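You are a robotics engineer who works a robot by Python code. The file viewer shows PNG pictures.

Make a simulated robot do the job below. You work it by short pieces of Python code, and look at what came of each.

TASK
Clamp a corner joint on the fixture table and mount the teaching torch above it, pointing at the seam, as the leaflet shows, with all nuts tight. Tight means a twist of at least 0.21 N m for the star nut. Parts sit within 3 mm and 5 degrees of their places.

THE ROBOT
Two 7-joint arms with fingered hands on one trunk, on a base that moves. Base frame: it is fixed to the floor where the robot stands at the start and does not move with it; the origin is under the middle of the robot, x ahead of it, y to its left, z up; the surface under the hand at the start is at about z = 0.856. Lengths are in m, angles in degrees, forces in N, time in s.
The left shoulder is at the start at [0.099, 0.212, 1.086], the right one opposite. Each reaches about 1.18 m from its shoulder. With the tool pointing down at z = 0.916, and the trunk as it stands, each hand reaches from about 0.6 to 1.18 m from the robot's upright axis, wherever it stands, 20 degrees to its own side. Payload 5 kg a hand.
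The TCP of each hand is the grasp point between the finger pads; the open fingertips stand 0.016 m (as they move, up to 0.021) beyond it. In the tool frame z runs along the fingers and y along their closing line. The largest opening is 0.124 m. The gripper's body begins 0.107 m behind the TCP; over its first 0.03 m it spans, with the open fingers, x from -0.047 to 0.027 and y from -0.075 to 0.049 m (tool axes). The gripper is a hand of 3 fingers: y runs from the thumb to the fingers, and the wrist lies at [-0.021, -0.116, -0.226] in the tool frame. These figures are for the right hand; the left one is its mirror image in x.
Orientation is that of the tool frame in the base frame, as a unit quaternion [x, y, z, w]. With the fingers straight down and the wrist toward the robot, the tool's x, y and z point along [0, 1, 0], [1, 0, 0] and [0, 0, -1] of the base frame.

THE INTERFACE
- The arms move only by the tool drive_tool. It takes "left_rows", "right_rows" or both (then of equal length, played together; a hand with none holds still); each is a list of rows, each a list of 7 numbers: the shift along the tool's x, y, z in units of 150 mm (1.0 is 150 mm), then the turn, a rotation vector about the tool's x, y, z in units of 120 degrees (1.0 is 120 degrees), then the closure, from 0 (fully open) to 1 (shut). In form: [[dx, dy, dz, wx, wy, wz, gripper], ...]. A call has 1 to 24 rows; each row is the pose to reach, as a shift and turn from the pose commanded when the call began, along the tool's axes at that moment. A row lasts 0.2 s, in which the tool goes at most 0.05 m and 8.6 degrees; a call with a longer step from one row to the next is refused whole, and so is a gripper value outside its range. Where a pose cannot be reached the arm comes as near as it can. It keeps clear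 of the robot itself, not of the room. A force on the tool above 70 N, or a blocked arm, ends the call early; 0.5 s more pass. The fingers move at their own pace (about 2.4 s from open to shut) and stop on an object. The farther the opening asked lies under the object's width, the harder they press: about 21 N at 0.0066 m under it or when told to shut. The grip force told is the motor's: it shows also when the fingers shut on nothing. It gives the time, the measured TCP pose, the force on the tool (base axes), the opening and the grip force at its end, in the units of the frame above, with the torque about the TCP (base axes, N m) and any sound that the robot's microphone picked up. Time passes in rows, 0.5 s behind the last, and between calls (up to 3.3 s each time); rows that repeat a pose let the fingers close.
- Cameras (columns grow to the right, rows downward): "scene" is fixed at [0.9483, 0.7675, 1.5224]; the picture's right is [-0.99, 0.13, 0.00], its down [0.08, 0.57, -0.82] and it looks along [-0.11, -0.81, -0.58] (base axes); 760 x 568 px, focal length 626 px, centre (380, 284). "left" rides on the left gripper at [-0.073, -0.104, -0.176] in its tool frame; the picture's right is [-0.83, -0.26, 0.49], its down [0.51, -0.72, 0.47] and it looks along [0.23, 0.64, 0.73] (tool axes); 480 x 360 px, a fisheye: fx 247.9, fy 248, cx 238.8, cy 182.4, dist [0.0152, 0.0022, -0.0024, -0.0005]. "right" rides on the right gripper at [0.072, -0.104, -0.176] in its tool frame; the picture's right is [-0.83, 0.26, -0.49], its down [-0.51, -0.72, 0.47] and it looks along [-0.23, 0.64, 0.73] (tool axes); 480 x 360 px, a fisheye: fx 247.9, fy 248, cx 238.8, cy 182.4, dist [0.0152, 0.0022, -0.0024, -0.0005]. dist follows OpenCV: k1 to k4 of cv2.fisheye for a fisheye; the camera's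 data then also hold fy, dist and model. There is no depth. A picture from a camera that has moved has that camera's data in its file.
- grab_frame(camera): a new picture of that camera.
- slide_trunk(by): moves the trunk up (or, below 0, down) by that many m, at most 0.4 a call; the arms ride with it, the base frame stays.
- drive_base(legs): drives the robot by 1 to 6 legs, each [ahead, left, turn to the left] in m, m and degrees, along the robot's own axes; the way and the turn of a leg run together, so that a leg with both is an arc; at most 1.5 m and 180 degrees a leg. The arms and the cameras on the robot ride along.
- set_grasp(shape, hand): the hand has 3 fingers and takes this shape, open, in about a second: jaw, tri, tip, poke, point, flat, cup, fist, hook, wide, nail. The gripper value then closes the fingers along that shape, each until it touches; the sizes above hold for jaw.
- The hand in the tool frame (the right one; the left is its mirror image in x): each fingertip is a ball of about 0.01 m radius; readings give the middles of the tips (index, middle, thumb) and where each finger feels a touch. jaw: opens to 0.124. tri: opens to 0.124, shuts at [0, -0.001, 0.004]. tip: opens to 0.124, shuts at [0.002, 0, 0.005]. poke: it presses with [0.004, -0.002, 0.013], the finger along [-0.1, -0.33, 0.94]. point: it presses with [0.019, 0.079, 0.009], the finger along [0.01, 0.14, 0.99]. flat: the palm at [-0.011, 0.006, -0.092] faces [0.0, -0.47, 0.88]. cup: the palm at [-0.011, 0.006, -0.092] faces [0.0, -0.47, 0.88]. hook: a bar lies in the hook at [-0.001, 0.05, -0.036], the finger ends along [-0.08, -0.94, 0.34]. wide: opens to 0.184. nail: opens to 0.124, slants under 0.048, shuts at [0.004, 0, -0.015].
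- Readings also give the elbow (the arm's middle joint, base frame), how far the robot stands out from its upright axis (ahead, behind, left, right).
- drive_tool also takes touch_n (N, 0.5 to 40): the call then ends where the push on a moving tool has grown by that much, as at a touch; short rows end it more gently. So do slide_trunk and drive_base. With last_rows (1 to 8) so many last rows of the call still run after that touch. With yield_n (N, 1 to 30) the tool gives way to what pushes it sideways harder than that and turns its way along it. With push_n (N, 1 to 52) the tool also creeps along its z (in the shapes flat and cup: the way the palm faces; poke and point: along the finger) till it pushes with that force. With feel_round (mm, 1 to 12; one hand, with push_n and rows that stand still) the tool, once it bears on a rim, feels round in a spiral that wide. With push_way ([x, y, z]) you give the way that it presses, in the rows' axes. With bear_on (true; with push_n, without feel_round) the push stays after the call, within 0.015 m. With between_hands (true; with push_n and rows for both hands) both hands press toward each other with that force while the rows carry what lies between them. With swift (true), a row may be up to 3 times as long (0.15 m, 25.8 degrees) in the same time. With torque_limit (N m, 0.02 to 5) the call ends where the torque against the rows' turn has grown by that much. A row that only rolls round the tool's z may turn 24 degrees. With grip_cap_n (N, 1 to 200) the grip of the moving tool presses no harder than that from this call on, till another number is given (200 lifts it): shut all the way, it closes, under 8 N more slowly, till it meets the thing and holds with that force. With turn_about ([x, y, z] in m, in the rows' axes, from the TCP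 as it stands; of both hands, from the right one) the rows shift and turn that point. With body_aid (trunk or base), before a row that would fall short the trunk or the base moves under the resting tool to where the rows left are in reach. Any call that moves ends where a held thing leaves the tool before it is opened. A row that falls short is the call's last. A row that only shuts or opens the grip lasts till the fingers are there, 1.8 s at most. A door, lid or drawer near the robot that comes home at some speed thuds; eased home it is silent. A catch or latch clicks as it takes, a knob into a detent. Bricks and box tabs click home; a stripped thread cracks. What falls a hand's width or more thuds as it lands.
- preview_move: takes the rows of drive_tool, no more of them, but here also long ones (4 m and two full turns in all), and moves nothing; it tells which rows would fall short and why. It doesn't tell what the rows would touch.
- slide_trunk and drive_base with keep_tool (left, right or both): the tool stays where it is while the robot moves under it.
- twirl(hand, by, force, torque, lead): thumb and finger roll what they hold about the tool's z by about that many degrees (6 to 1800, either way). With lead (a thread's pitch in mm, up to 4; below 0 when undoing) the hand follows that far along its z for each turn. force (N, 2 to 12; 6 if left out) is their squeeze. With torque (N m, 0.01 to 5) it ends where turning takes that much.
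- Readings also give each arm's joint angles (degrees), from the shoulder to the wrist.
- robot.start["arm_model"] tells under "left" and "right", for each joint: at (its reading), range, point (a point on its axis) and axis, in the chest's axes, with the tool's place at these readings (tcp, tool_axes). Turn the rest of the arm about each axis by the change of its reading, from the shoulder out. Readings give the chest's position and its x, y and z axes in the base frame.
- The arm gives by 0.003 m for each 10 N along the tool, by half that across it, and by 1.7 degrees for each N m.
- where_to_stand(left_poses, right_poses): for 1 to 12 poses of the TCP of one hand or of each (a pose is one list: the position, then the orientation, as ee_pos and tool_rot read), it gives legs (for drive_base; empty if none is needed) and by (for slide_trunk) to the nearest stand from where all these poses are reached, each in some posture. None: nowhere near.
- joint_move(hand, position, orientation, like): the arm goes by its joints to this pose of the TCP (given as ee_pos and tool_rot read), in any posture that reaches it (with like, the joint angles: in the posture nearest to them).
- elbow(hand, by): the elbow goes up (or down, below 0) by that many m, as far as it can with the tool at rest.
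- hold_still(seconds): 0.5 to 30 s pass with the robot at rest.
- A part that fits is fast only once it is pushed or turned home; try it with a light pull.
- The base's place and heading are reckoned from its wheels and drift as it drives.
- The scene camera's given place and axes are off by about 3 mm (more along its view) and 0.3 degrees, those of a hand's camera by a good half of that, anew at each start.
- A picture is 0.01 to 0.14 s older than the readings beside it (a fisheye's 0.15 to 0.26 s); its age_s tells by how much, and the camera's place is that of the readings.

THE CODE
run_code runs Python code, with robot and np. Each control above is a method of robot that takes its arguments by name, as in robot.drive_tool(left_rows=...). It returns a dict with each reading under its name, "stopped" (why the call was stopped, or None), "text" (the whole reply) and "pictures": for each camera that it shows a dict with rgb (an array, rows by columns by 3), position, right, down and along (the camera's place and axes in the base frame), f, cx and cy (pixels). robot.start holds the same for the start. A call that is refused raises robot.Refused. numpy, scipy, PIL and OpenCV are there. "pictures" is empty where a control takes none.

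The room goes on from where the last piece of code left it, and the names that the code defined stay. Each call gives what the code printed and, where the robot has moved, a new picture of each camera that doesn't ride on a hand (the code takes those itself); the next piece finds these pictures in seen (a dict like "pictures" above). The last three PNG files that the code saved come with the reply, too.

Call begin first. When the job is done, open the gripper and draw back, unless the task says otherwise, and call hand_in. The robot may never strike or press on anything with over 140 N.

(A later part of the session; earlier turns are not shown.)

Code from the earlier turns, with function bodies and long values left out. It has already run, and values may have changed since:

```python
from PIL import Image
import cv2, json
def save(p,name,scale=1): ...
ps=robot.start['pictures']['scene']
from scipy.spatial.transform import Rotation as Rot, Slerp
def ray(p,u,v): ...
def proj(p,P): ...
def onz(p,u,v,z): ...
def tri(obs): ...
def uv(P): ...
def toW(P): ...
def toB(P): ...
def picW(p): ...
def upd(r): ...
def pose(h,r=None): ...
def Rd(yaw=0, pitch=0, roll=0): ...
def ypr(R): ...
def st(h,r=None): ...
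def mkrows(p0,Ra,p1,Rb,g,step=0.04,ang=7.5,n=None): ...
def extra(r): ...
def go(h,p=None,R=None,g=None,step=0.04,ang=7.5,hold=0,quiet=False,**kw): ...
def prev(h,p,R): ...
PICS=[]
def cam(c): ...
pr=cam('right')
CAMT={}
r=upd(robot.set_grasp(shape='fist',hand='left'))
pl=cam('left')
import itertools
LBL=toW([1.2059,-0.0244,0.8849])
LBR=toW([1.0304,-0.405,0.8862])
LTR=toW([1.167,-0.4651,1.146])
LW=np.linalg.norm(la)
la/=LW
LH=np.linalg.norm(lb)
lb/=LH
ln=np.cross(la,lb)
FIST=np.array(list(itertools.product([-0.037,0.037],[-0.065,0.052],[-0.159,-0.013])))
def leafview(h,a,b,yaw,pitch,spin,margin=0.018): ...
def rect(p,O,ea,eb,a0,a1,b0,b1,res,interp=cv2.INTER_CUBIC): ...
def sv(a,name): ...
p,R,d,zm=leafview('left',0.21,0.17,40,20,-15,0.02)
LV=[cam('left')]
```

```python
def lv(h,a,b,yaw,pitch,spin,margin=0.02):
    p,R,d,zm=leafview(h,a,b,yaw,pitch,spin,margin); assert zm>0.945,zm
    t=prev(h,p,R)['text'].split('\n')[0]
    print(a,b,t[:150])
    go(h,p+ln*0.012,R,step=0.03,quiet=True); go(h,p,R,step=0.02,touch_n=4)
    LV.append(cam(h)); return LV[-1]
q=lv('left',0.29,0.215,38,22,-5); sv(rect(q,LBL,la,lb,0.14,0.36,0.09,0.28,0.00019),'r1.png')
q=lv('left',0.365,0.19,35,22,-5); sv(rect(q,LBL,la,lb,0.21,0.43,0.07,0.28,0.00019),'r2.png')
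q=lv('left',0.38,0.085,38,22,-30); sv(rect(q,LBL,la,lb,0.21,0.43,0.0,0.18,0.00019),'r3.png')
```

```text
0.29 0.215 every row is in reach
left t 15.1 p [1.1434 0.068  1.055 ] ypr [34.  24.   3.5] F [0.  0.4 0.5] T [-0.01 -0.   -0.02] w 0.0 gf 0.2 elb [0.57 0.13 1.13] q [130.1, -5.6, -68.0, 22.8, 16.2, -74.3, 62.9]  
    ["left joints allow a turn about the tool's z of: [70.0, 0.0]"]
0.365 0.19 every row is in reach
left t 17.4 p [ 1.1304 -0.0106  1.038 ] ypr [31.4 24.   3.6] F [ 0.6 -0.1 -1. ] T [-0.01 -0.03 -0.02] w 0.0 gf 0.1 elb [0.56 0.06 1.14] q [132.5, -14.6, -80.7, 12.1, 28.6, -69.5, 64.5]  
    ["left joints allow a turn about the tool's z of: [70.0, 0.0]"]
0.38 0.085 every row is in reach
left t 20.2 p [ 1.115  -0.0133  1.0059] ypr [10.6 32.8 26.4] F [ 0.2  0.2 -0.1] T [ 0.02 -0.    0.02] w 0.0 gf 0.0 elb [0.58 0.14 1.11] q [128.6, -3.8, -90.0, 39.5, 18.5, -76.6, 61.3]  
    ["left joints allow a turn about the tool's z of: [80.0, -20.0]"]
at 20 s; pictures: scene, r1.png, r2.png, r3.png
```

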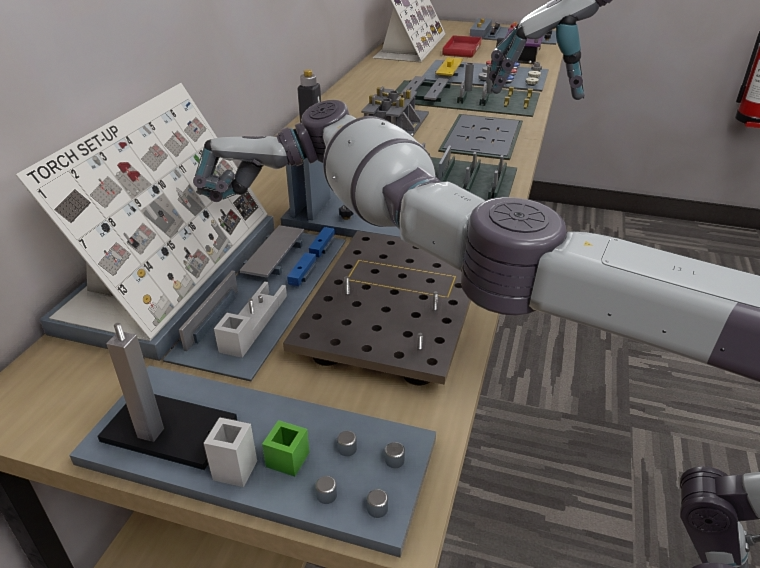

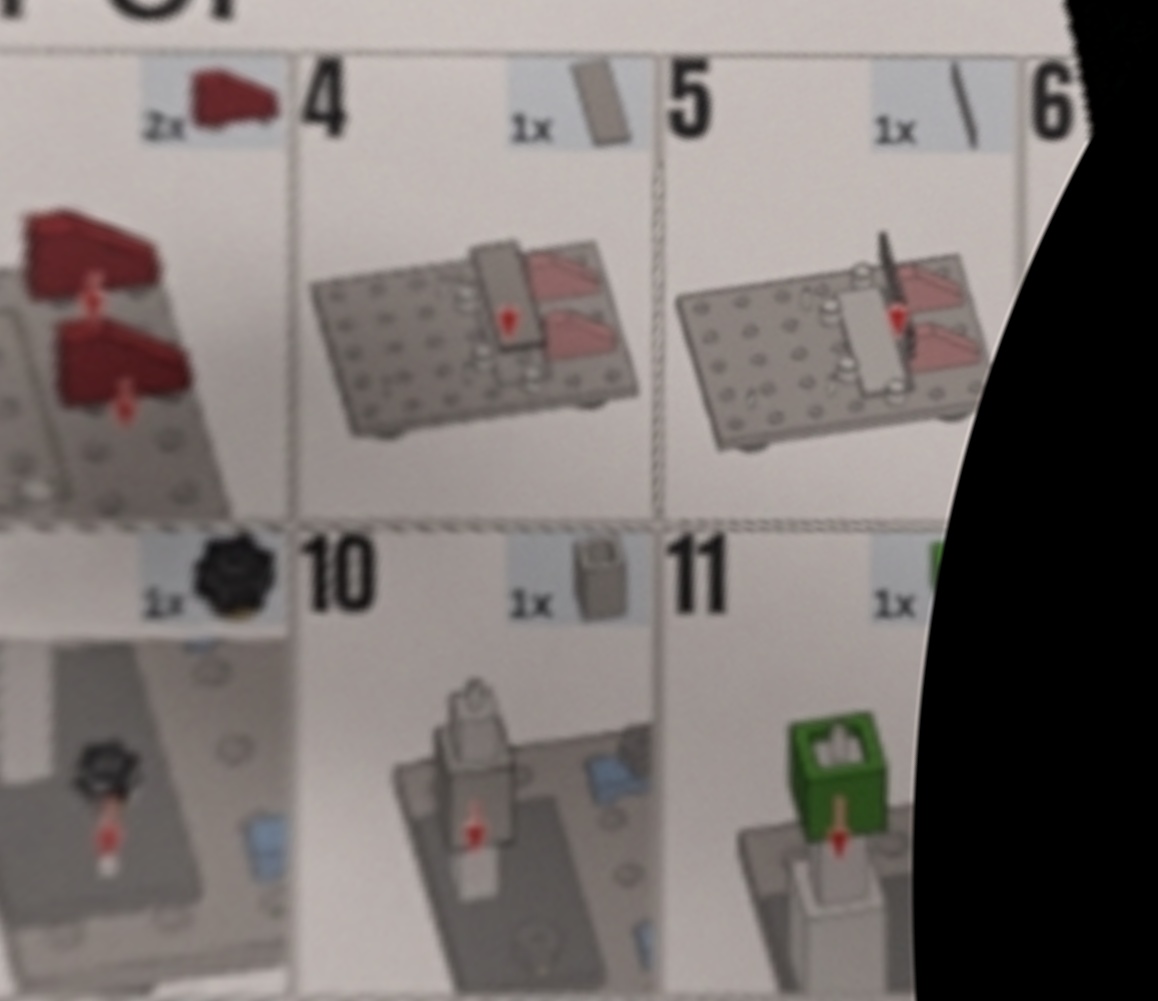

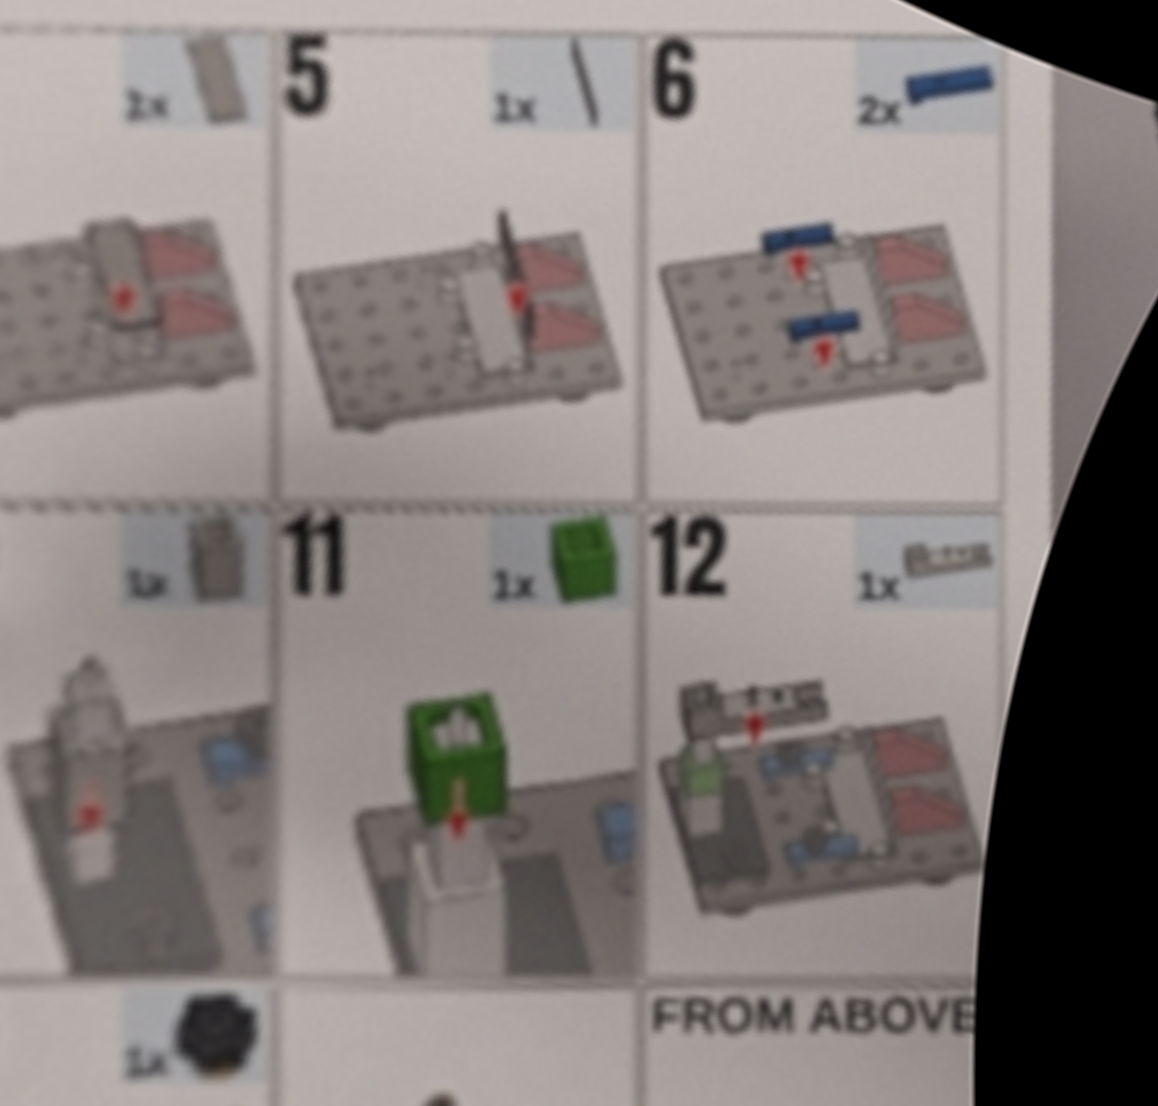

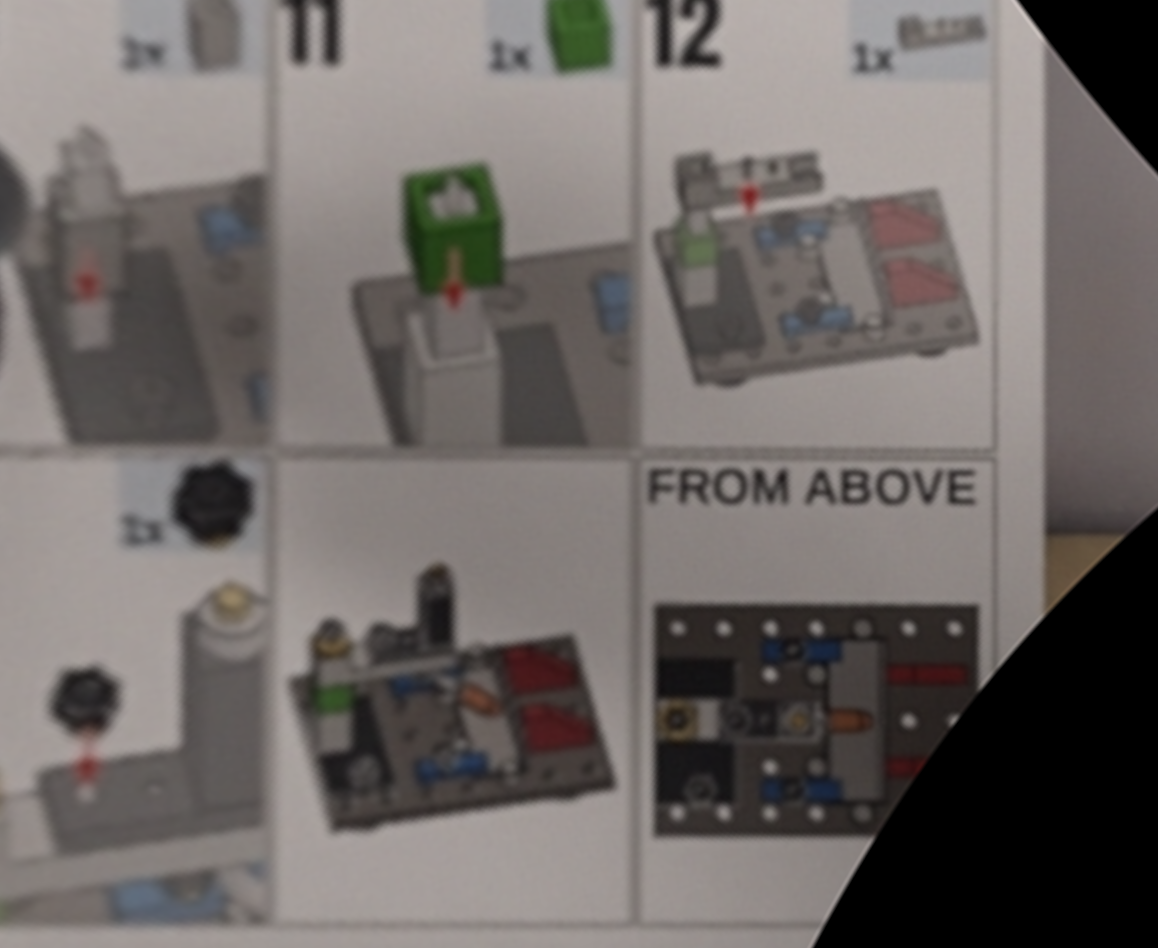

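```python
q=lv('left',0.39,0.06,35,22,-38); sv(rect(q,LBL,la,lb,0.26,0.405,0.01,0.085,0.0001),'r1.png')
q=lv('left',0.24,0.085,38,22,-32); sv(rect(q,LBL,la,lb,0.06,0.28,0.0,0.18,0.00018),'r2.png')
q=lv('left',0.15,0.16,36,22,-25); sv(rect(q,LBL,la,lb,0.0,0.2,0.0,0.27,0.0002),'r3.png')
```

```text
0.39 0.06 every row is in reach
left t 22.2 p [ 1.1152 -0.0374  1.0067] ypr [-1.2 31.9 35.1] F [ 0.8 -0.2 -0.4] T [ 0.01 -0.06  0.  ] w 0.0 gf 0.0 elb [0.58 0.14 1.11] q [128.6, -4.0, -91.5, 41.3, 17.4, -73.3, 54.8]  
    ["left joints allow a turn about the tool's z of: [70.0, -20.0]"]
0.24 0.085 every row is in reach
left t 24.9 p [1.1187 0.1268 1.0102] ypr [ 7.8 33.  28.7] F [-0.5 -0.3  0.5] T [ 0.04 -0.01  0.  ] w 0.0 gf 0.2 elb [0.58 0.28 1.11] q [128.6, 12.7, -90.2, 55.7, 17.9, -75.4, 59.3]  
    ["left joints allow a turn about the tool's z of: [90.0, -50.0]"]
0.15 0.16 every row is in reach
left t 27.2 p [1.1459 0.2147 1.0583] ypr [13.4 31.4 22. ] F [0.5 0.4 0.4] T [ 0.01 -0.02  0.  ] w 0.0 gf 0.0 elb [0.57 0.31 1.13] q [131.0, 16.4, -85.6, 49.4, 23.0, -69.1, 54.5]  
    ["left joints allow a turn about the tool's z of: [70.0, -40.0]"]
at 27 s; pictures: scene, r1.png, r2.png, r3.png
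```

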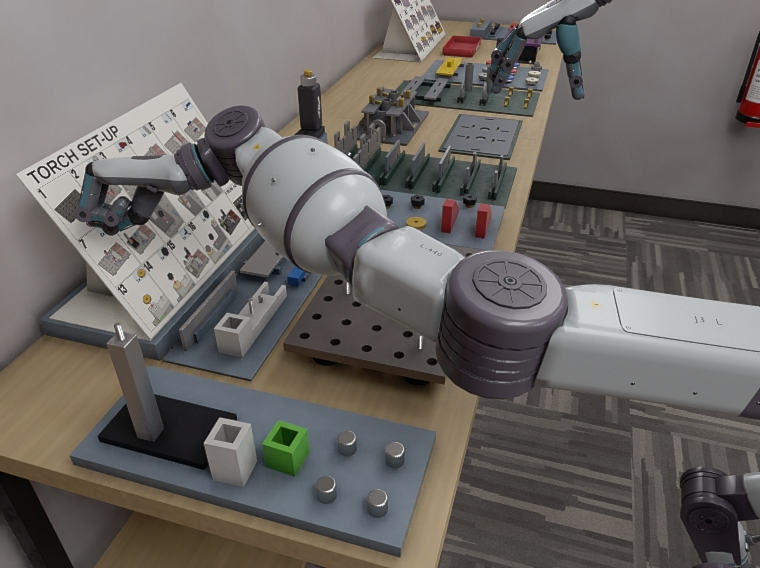

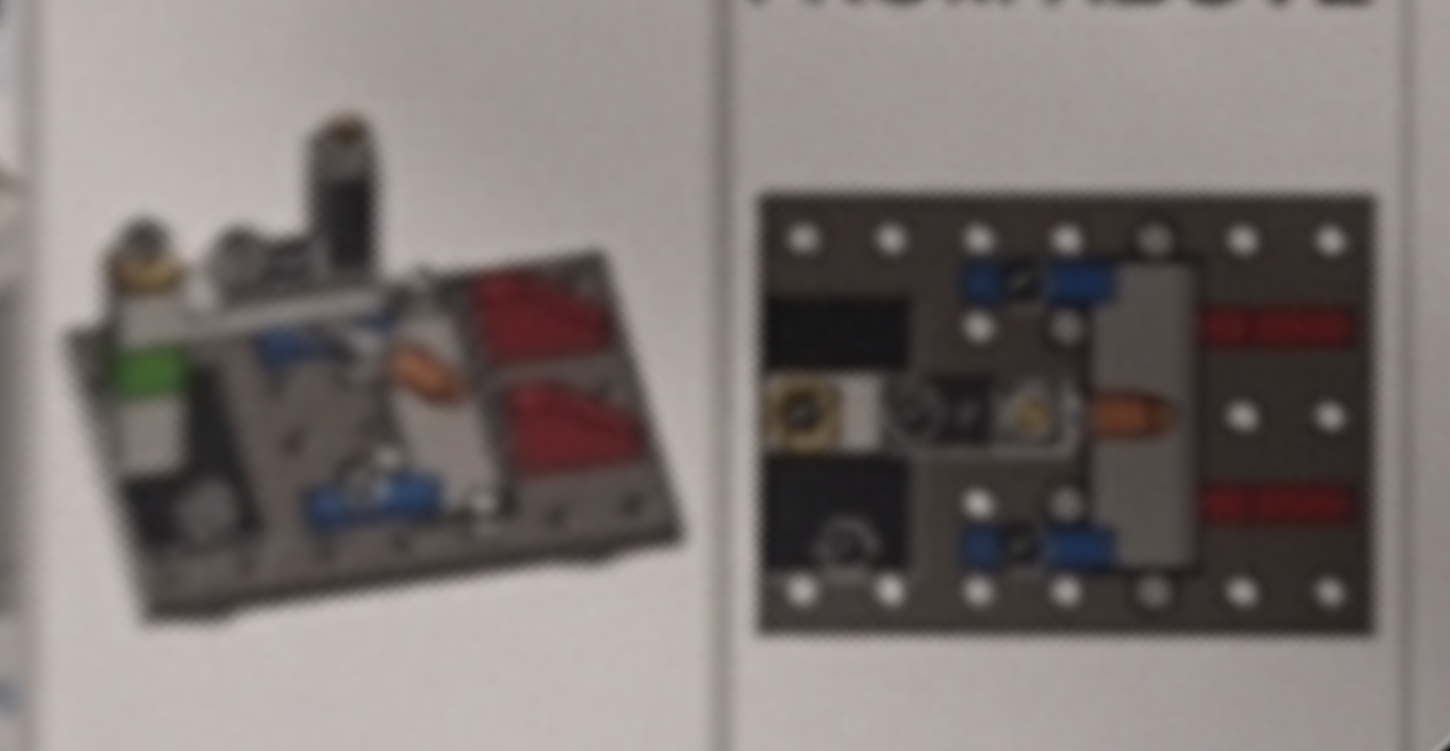

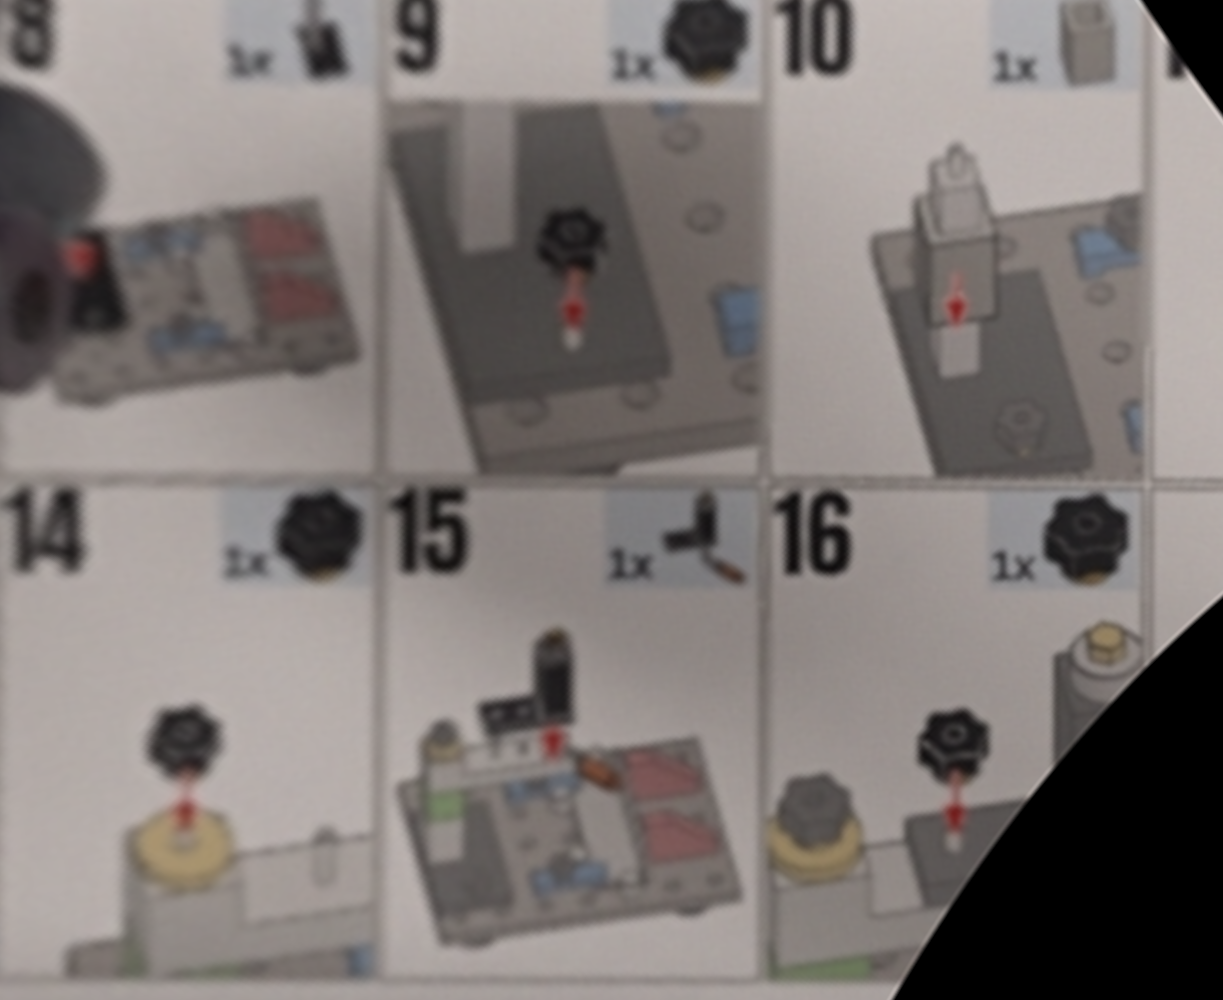

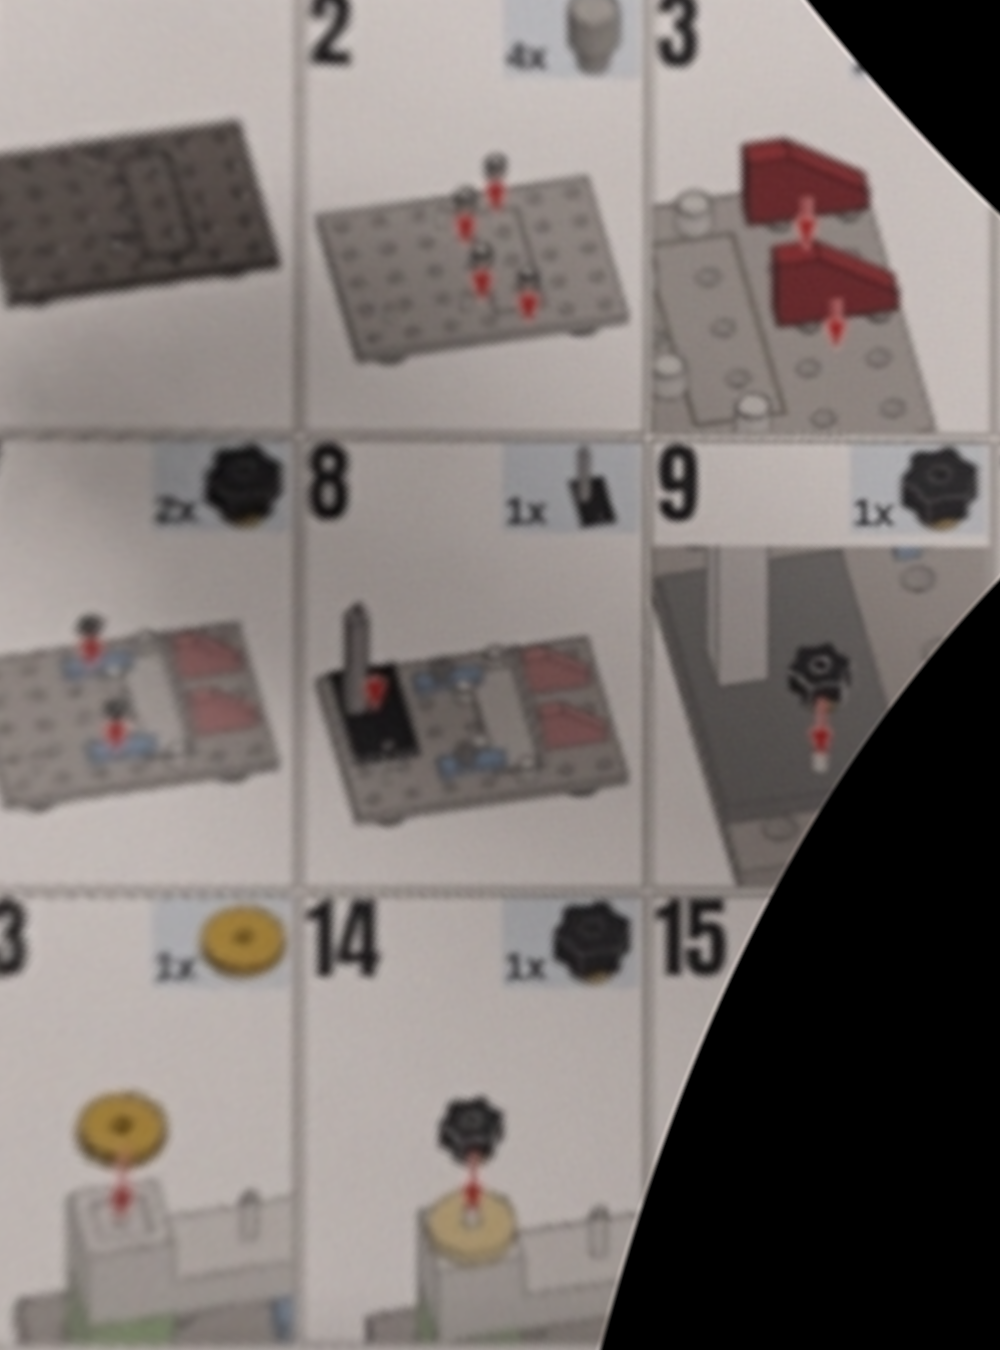

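```python
for q in PICS:
    if q['cam']=='left':
        print(q['R'].inv().apply(q['position']-q['tcp']), q['R'].inv().apply(q['along']))
p,R=pose('left'); go('left',p+ln*0.08,R,quiet=True)
go('left',[0.85,0.15,1.1],Rd(0,0))
for i in range(3):
    r=upd(robot.hold_still(seconds=0.5)); st('left'); q=cam('left'); print(q['R'].inv().apply(q['position']-q['tcp']))
save(q,'l.png',2)
```

```text
[-0.0712 -0.1059 -0.1753] [0.2314 0.642  0.731 ]
[-0.073  -0.1042 -0.1761] [0.233  0.6397 0.7323]
[-0.0724 -0.105  -0.1748] [0.2311 0.6413 0.7317]
[-0.0708 -0.1067 -0.1742] [0.2323 0.6432 0.7295]
[-0.0727 -0.1046 -0.1758] [0.2317 0.6424 0.7305]
[-0.072  -0.106  -0.1752] [0.2309 0.6416 0.7315]
[-0.0726 -0.1048 -0.1766] [0.2329 0.6401 0.7321]
[-0.073  -0.1046 -0.1763] [0.2326 0.6386 0.7335]
[-0.0714 -0.1045 -0.1762] [0.2312 0.6405 0.7323]
left t 30.6 p [0.8512 0.1489 1.1007] ypr [-0.  -0.4 -0. ] F [0.3 0.  0.5] T [0.01 0.04 0.  ] w 0.0 gf 0.0 elb [0.49 0.49 1.15] q [132.8, 39.1, -69.6, 93.8, 67.2, -91.9, 50.2]  
    ["left joints allow a turn about the tool's z of: [130.0, -120.0]"]
left t 31.1 p [0.8511 0.1491 1.101 ] ypr [-0.  -0.4 -0. ] F [-0.8 -0.9  0.5] T [-0.03 -0.03 -0.04] w 0.0 gf 0.0 elb [0.49 0.49 1.15] q [132.8, 39.1, -69.6, 93.8, 67.2, -91.9, 50.2]  
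[-0.0726 -0.1059 -0.176 ]
left t 31.6 p [0.851 0.149 1.101] ypr [-0.  -0.4 -0. ] F [ 0.5 -0.9 -0.7] T [ 0.01  0.03 -0.02] w 0.0 gf 0.1 elb [0.49 0.49 1.15] q [132.8, 39.1, -69.6, 93.8, 67.2, -91.9, 50.2]  
[-0.0725 -0.1059 -0.176 ]
left t 32.1 p [0.851 0.149 1.101] ypr [-0.  -0.4 -0. ] F [-0.5 -0.4 -0.2] T [0.01 0.04 0.  ] w 0.0 gf 0.0 elb [0.49 0.49 1.15] q [132.8, 39.1, -69.6, 93.8, 67.2, -91.9, 50.2]  
[-0.0725 -0.1059 -0.176 ]
at 32 s; pictures: scene, l.png
```

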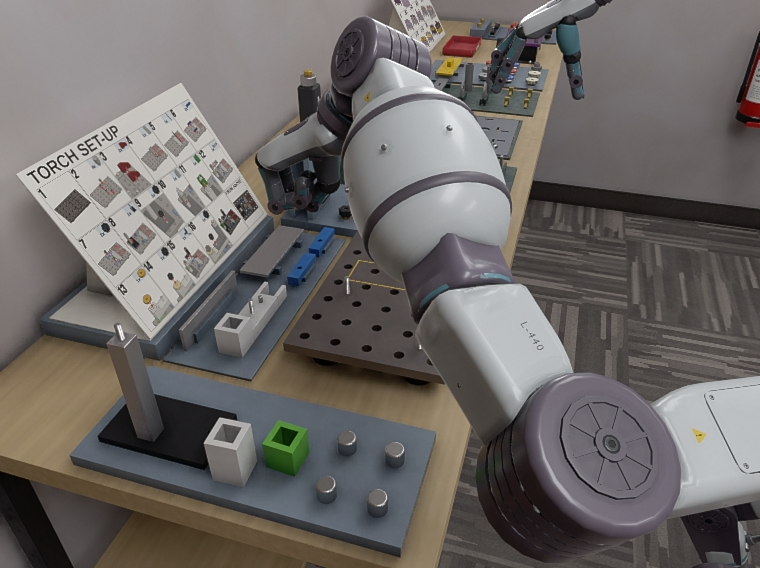

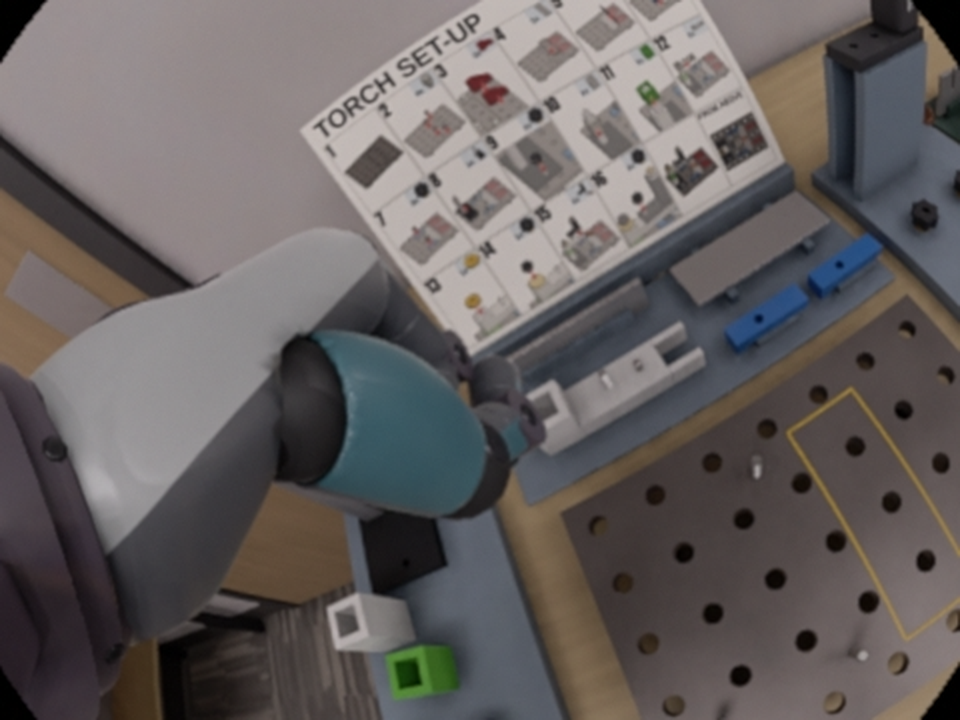

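```python
SV=[q]
def shot(h,p,R,**k):
    go(h,p,R,quiet=True,**k); upd(robot.hold_still(seconds=0.5)); st(h); q=cam(h); SV.append(q); return q
def grid(ims,name,cols=2,scale=1.5):
    ims=[np.asarray(i['rgb']) if isinstance(i,dict) else i for i in ims]
    ims=[cv2.resize(np.clip(i,0,255).astype(np.uint8),None,fx=scale,fy=scale,interpolation=cv2.INTER_CUBIC) if scale!=1 else np.clip(i,0,255).astype(np.uint8) for i in ims]
    H=max(i.shape[0] for i in ims); W=max(i.shape[1] for i in ims); rows=(len(ims)+cols-1)//cols
    o=np.zeros((H*rows,W*cols,3),np.uint8)
    for k,i in enumerate(ims): o[k//cols*H:k//cols*H+i.shape[0],k%cols*W:k%cols*W+i.shape[1]]=i
    sv(o,name)
a=shot('left',[0.99,0.17,0.99],Rd(0,0))
b=shot('left',[1.0,-0.02,0.99],Rd(0,0))
c=shot('left',[0.80,0.05,0.99],Rd(0,0))
d=shot('left',[0.76,0.16,1.0],Rd(-30,0))
grid([a,b,c,d],'g.png')
```

```text
left t 34.3 p [0.9905 0.1688 0.9927] ypr [ 0.2 -0.1  0.1] F [ 0.6  0.4 -0.9] T [-0.01  0.04  0.01] w 0.0 gf 0.2 elb [0.52 0.44 1.1 ] q [126.5, 31.7, -72.7, 72.4, 61.3, -77.9, 39.2]  
left t 36.8 p [ 1.0012 -0.0177  0.9873] ypr [ 0.2 -0.1  0.1] F [ 0.2 -0.4 -0.4] T [-0.    0.01  0.01] w 0.0 gf 0.1 elb [0.57 0.3  1.1 ] q [127.2, 14.4, -74.1, 63.1, 56.3, -79.6, 47.2]  
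left t 39.1 p [0.8009 0.0508 0.9917] ypr [-0.1  0.2 -0.1] F [ 0.5 -0.1  0.4] T [-0.   -0.04 -0.02] w 0.0 gf 0.1 elb [0.51 0.46 1.09] q [124.8, 35.2, -72.0, 105.6, 58.9, -92.2, 64.8]  
left t 41.7 p [0.7582 0.161  1.0005] ypr [-30.    0.1  -0.1] F [ 0.3  0.5 -0.6] T [-0.02  0.01  0.01] w 0.0 gf 0.1 elb [0.42 0.57 1.07] q [120.3, 52.2, -65.4, 110.3, 76.9, -76.8, 27.1]
at 42 s; pictures: scene, g.png
```

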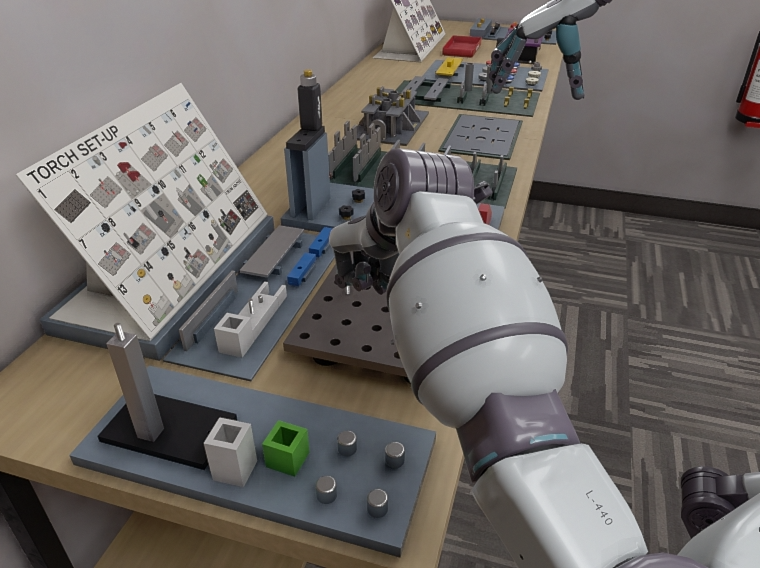

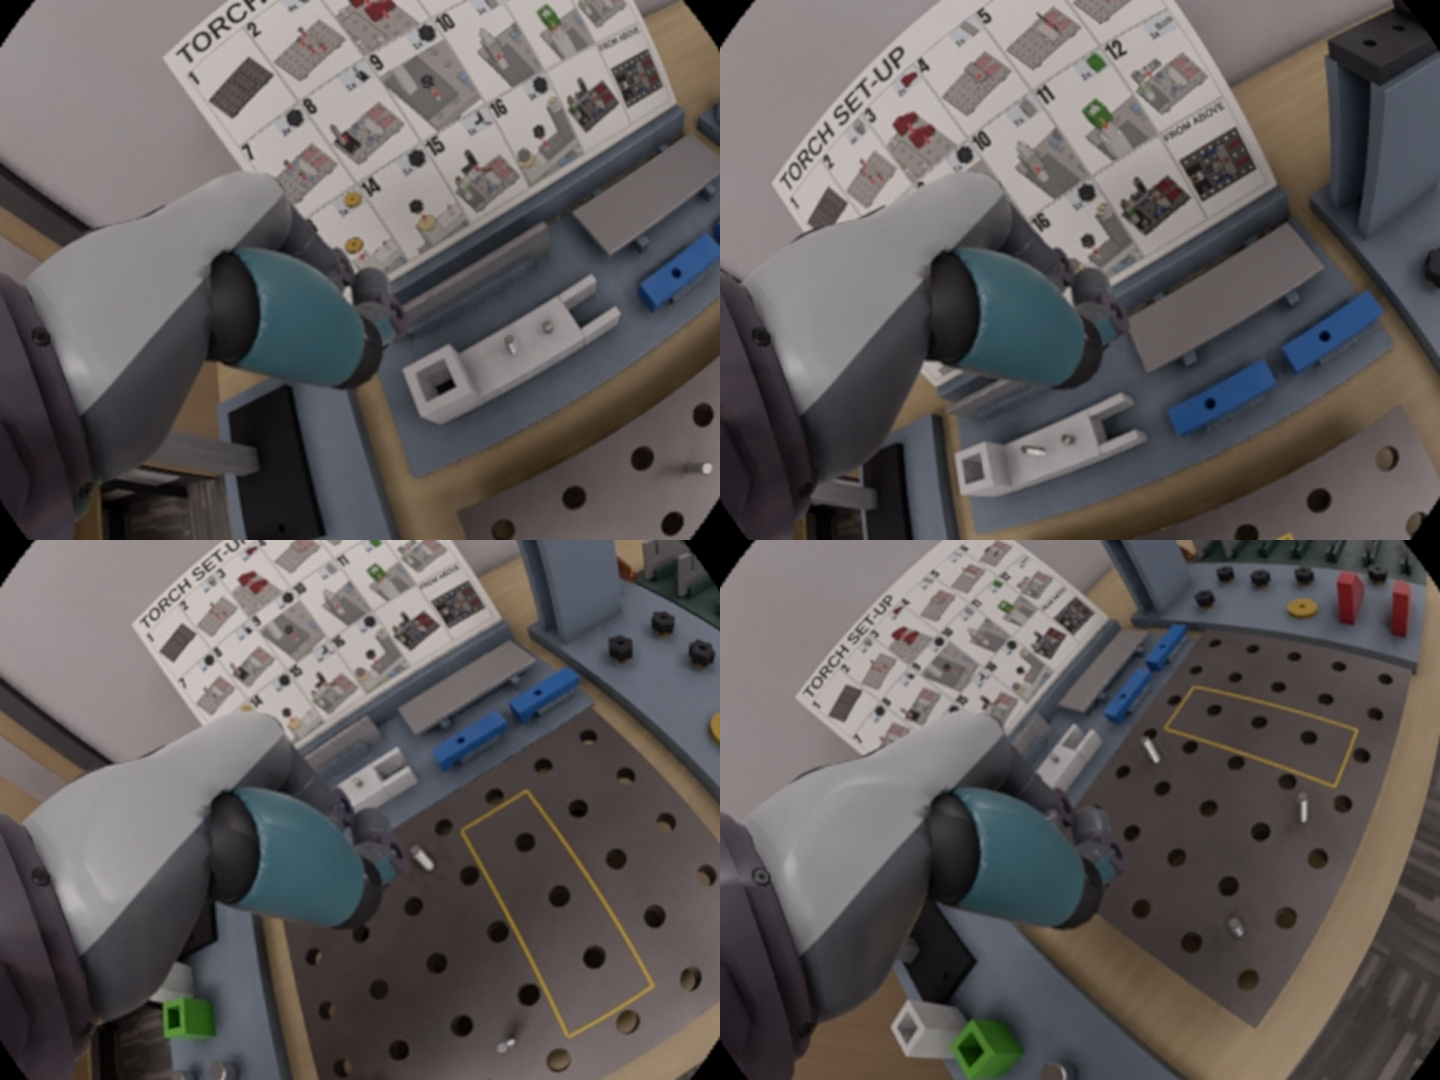

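```python
go('left',[0.76,0.25,1.06],Rd(0,0),quiet=True)
a=shot('left',[0.74,0.43,1.0],Rd(0,0))
b=shot('left',[0.86,0.47,1.02],Rd(0,0))
go('left',[0.75,0.45,1.1],Rd(0,0),quiet=True)
c=shot('left',[0.78,0.27,1.02],Rd(45,0))
d=shot('left',[0.74,0.26,1.12],Rd(0,0))
grid([a,b,c,d],'g.png')
go('left',[0.70,0.36,1.15],Rd(0,0))
r=upd(robot.set_grasp(shape='fist',hand='right'))
a=shot('right',[0.78,-0.40,1.0],Rd(0,0))
b=shot('right',[0.92,-0.42,1.0],Rd(0,0))
go('right',[0.8,-0.3,1.05],Rd(0,0),quiet=True)
c=shot('right',[0.78,-0.16,1.0],Rd(0,0))
d=shot('right',[0.74,-0.10,1.03],Rd(25,0))
grid([a,b,c,d],'g2.png')
```

```text
left t 45.2 p [0.7411 0.4334 0.9971] ypr [-0.2 -0.1  0.5] F [-0.4  0.2 -0.2] T [-0.03 -0.03  0.  ] w 0.0 gf 0.0 elb [0.26 0.66 1.08] q [115.4, 74.1, -61.7, 109.2, 72.7, -77.6, 33.6]  
left t 47.6 p [0.8619 0.4668 1.0235] ypr [ 0.2  0.2 -0.5] F [0.4 0.6 0.5] T [ 0.01 -0.   -0.01] w 0.0 gf 0.0 elb [0.35 0.62 1.08] q [120.2, 61.9, -62.4, 86.9, 71.8, -77.8, 22.6]  
left t 51.7 p [0.7795 0.2712 1.0252] ypr [44.7 -0.3  0.4] F [-0.8 -0.2  0.7] T [0.05 0.02 0.01] w 0.0 gf 0.0 elb [0.44 0.55 1.12] q [129.4, 49.2, -75.2, 107.2, 59.1, -111.4, 91.3]  
left t 54.0 p [0.7382 0.2603 1.115 ] ypr [ 0.2  0.4 -0.2] F [-0.1 -0.3  0.3] T [-0.02 -0.02  0.  ] w 0.0 gf 0.1 elb [0.38 0.6  1.15] q [135.3, 58.0, -70.5, 111.0, 75.0, -91.0, 50.8]  
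left t 55.0 p [0.6987 0.3605 1.1491] ypr [ 0.  -0.1 -0.4] F [-0.1  0.9  0.7] T [-0.02  0.04  0.02] w 0.0 gf 0.1 elb [0.31 0.64 1.15] q [138.0, 67.7, -67.9, 110.3, 81.2, -92.2, 40.8]  
    ["left joints allow a turn about the tool's z of: [150.0, -70.0]"]
right t 59.7 p [ 0.7812 -0.4027  1.0015] ypr [-0.1  0.1  0.1] F [-0.6  0.4  0.8] T [ 0.01  0.   -0.01] w 0.0 gf 0.1 elb [ 0.27 -0.59  1.34] q [7.5, 126.9, 22.1, 104.7, 95.5, -40.9, 40.0]  
right t 61.5 p [ 0.9218 -0.423   1.0003] ypr [-0.1  0.1  0.1] F [-0.4 -0.7 -0.6] T [-0.02  0.01 -0.02] w 0.0 gf 0.0 elb [ 0.38 -0.53  1.32] q [-11.7, 135.5, 34.2, 79.3, 109.2, -40.7, 23.9]  
right t 64.9 p [ 0.7794 -0.1604  0.9971] ypr [ 0.2 -0.4 -0.2] F [-0.3  0.2 -1.2] T [-0.03  0.03  0.02] w 0.0 gf 0.2 elb [ 0.38 -0.51  1.34] q [-10.0, 138.8, 49.0, 111.0, 81.9, -54.4, 70.0]  
right t 67.3 p [ 0.7372 -0.1009  1.0307] ypr [25.2  0.1  0.2] F [-0.2  0.8  0.1] T [-0.02  0.06  0.03] w 0.0 gf 0.1 elb [ 0.38 -0.52  1.33] q [-10.6, 136.6, 55.4, 113.1, 92.4, -47.7, 44.2]
at 67 s; pictures: scene, g.png, g2.png
```

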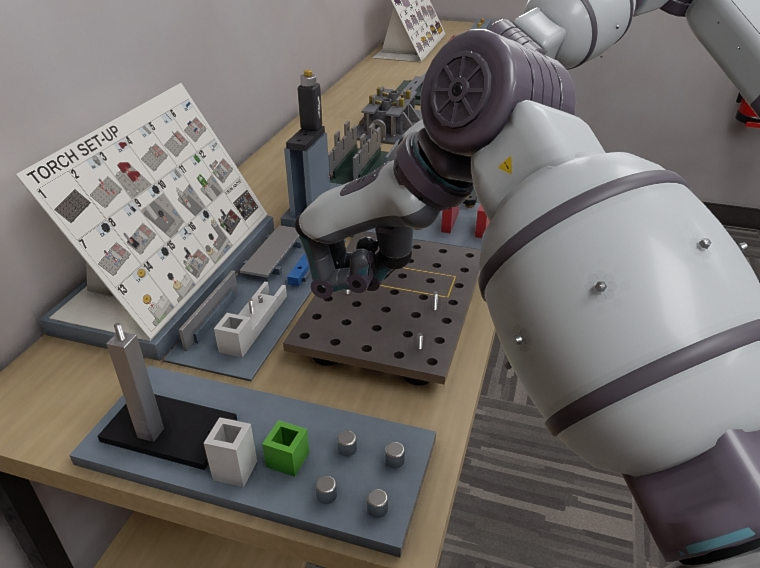

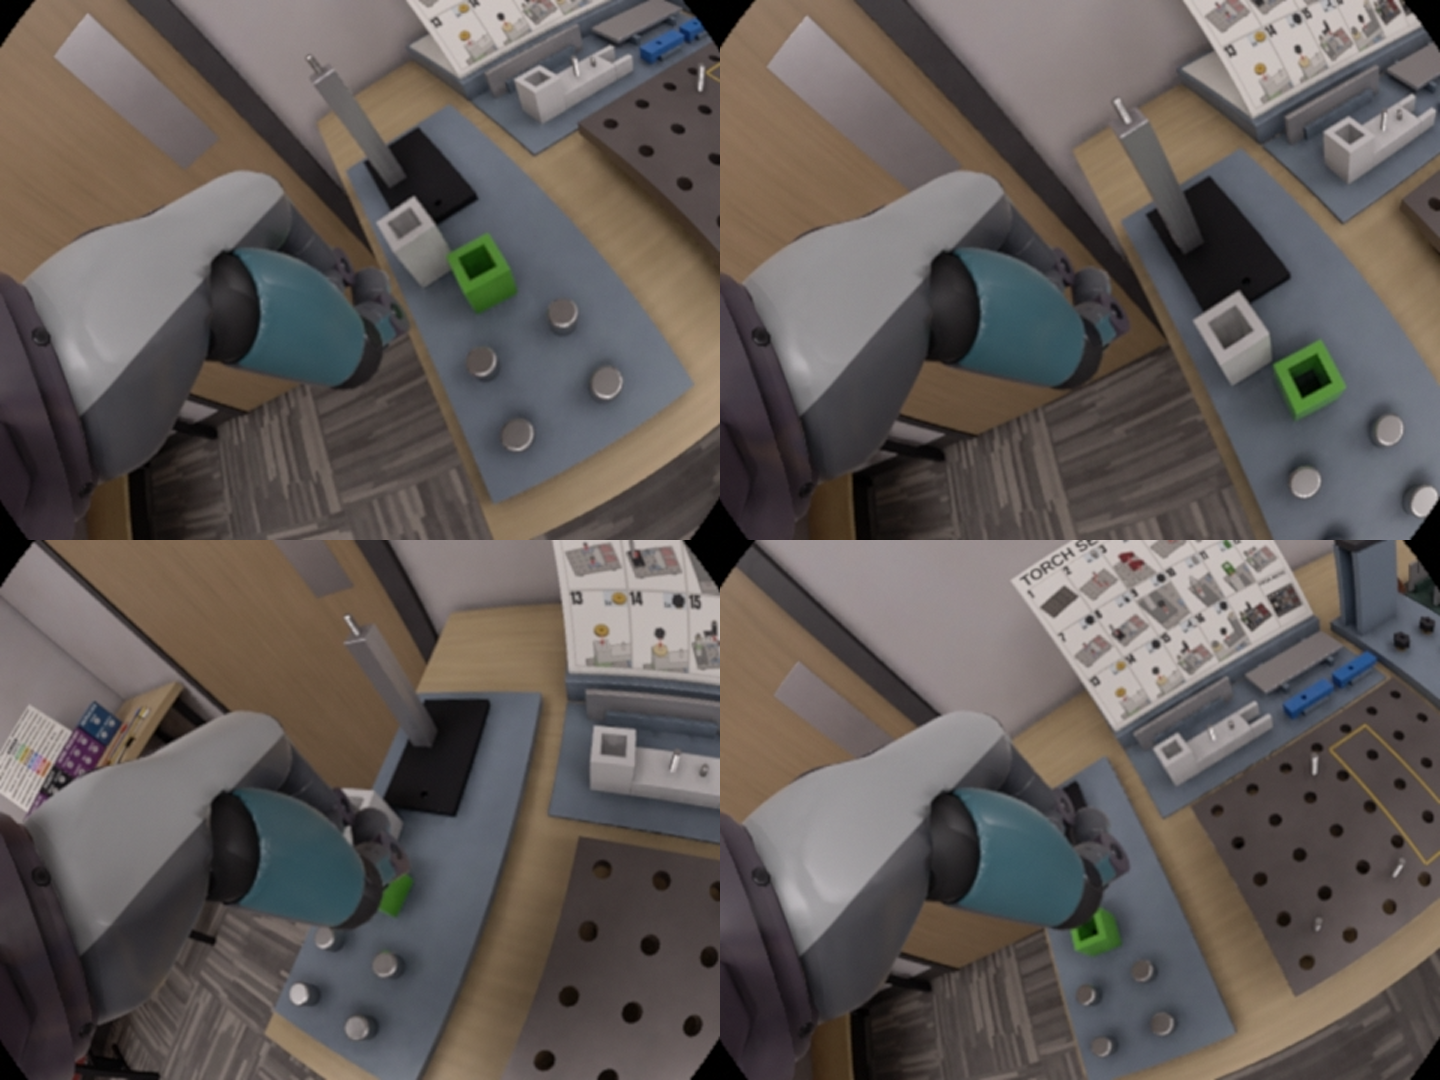

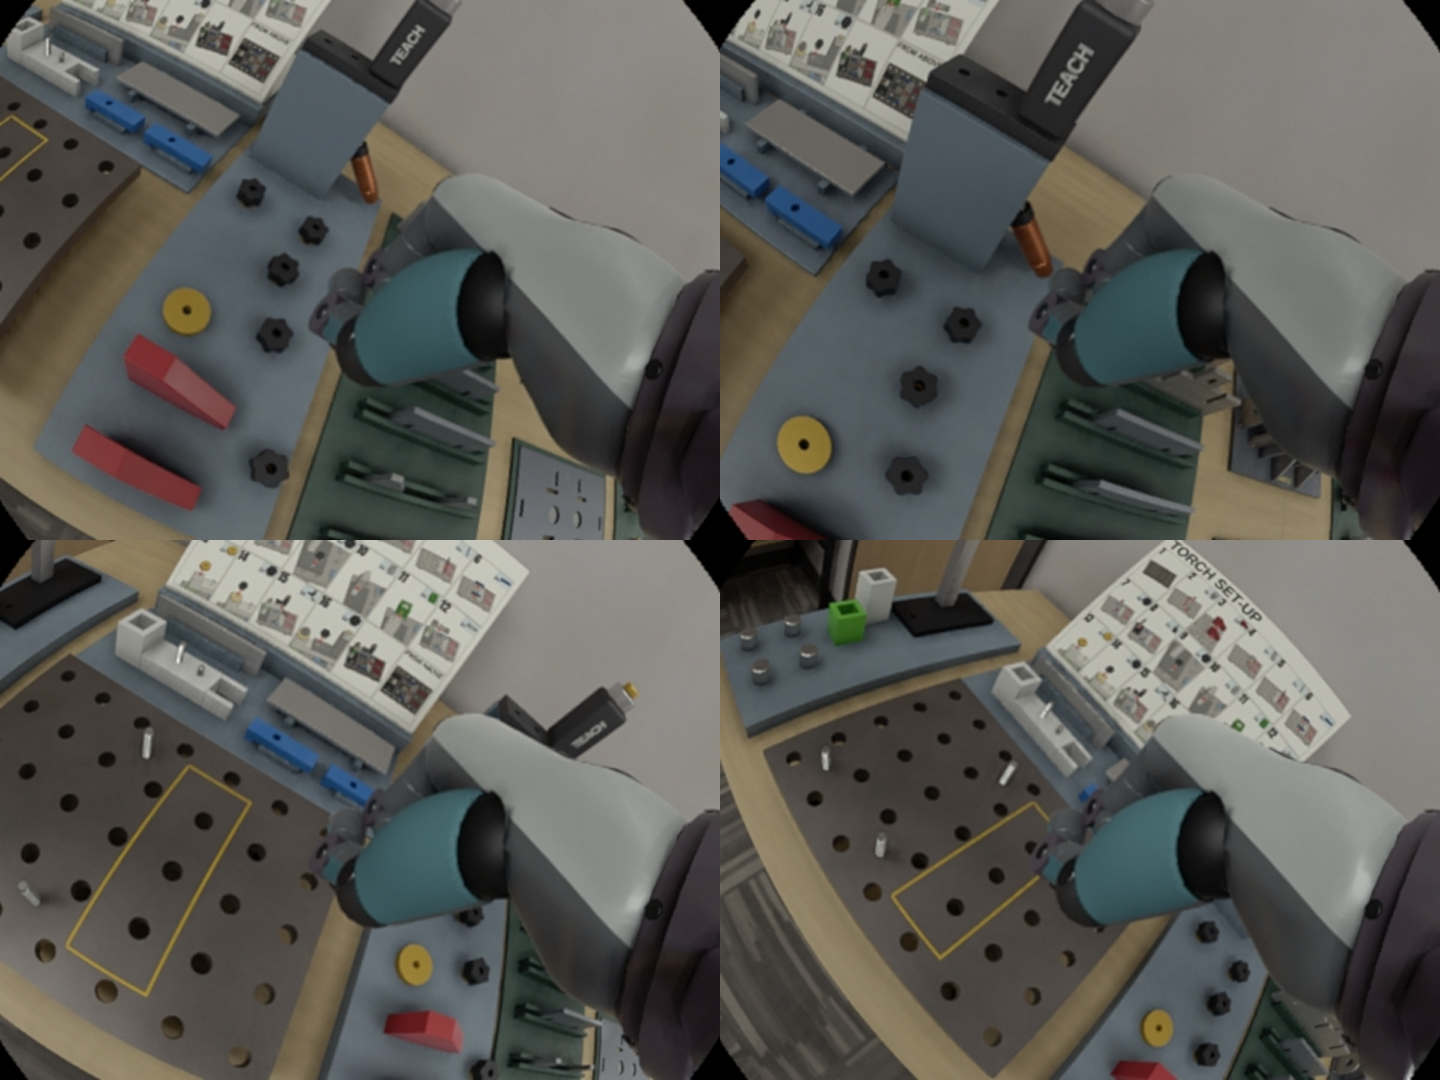

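```python
EX=np.array([1.,0,0]); EY=np.array([0,1.,0]); EZ=np.array([0,0,1.])
def top(p,z,u0,u1,v0,v1,res=0.0005):
    # picture: up = +u (ahead), right = -v
    return rect(p,np.array([0,0,z]),-EY,EX,-v1,-v0,u0,u1,res)
print([(q['id'],q['cam']) for q in SV])
ims=[top(SV[i],0.902,0.62,0.92,-0.22,0.2,0.0006) for i in (0,3,4,8,11,12)]
grid(ims,'g.png',2,1)
```

```text
[(12, 'left'), (13, 'left'), (14, 'left'), (15, 'left'), (16, 'left'), (17, 'left'), (18, 'left'), (19, 'left'), (20, 'left'), (21, 'right'), (22, 'right'), (23, 'right'), (24, 'right')]
at 67 s; pictures: g.png
```

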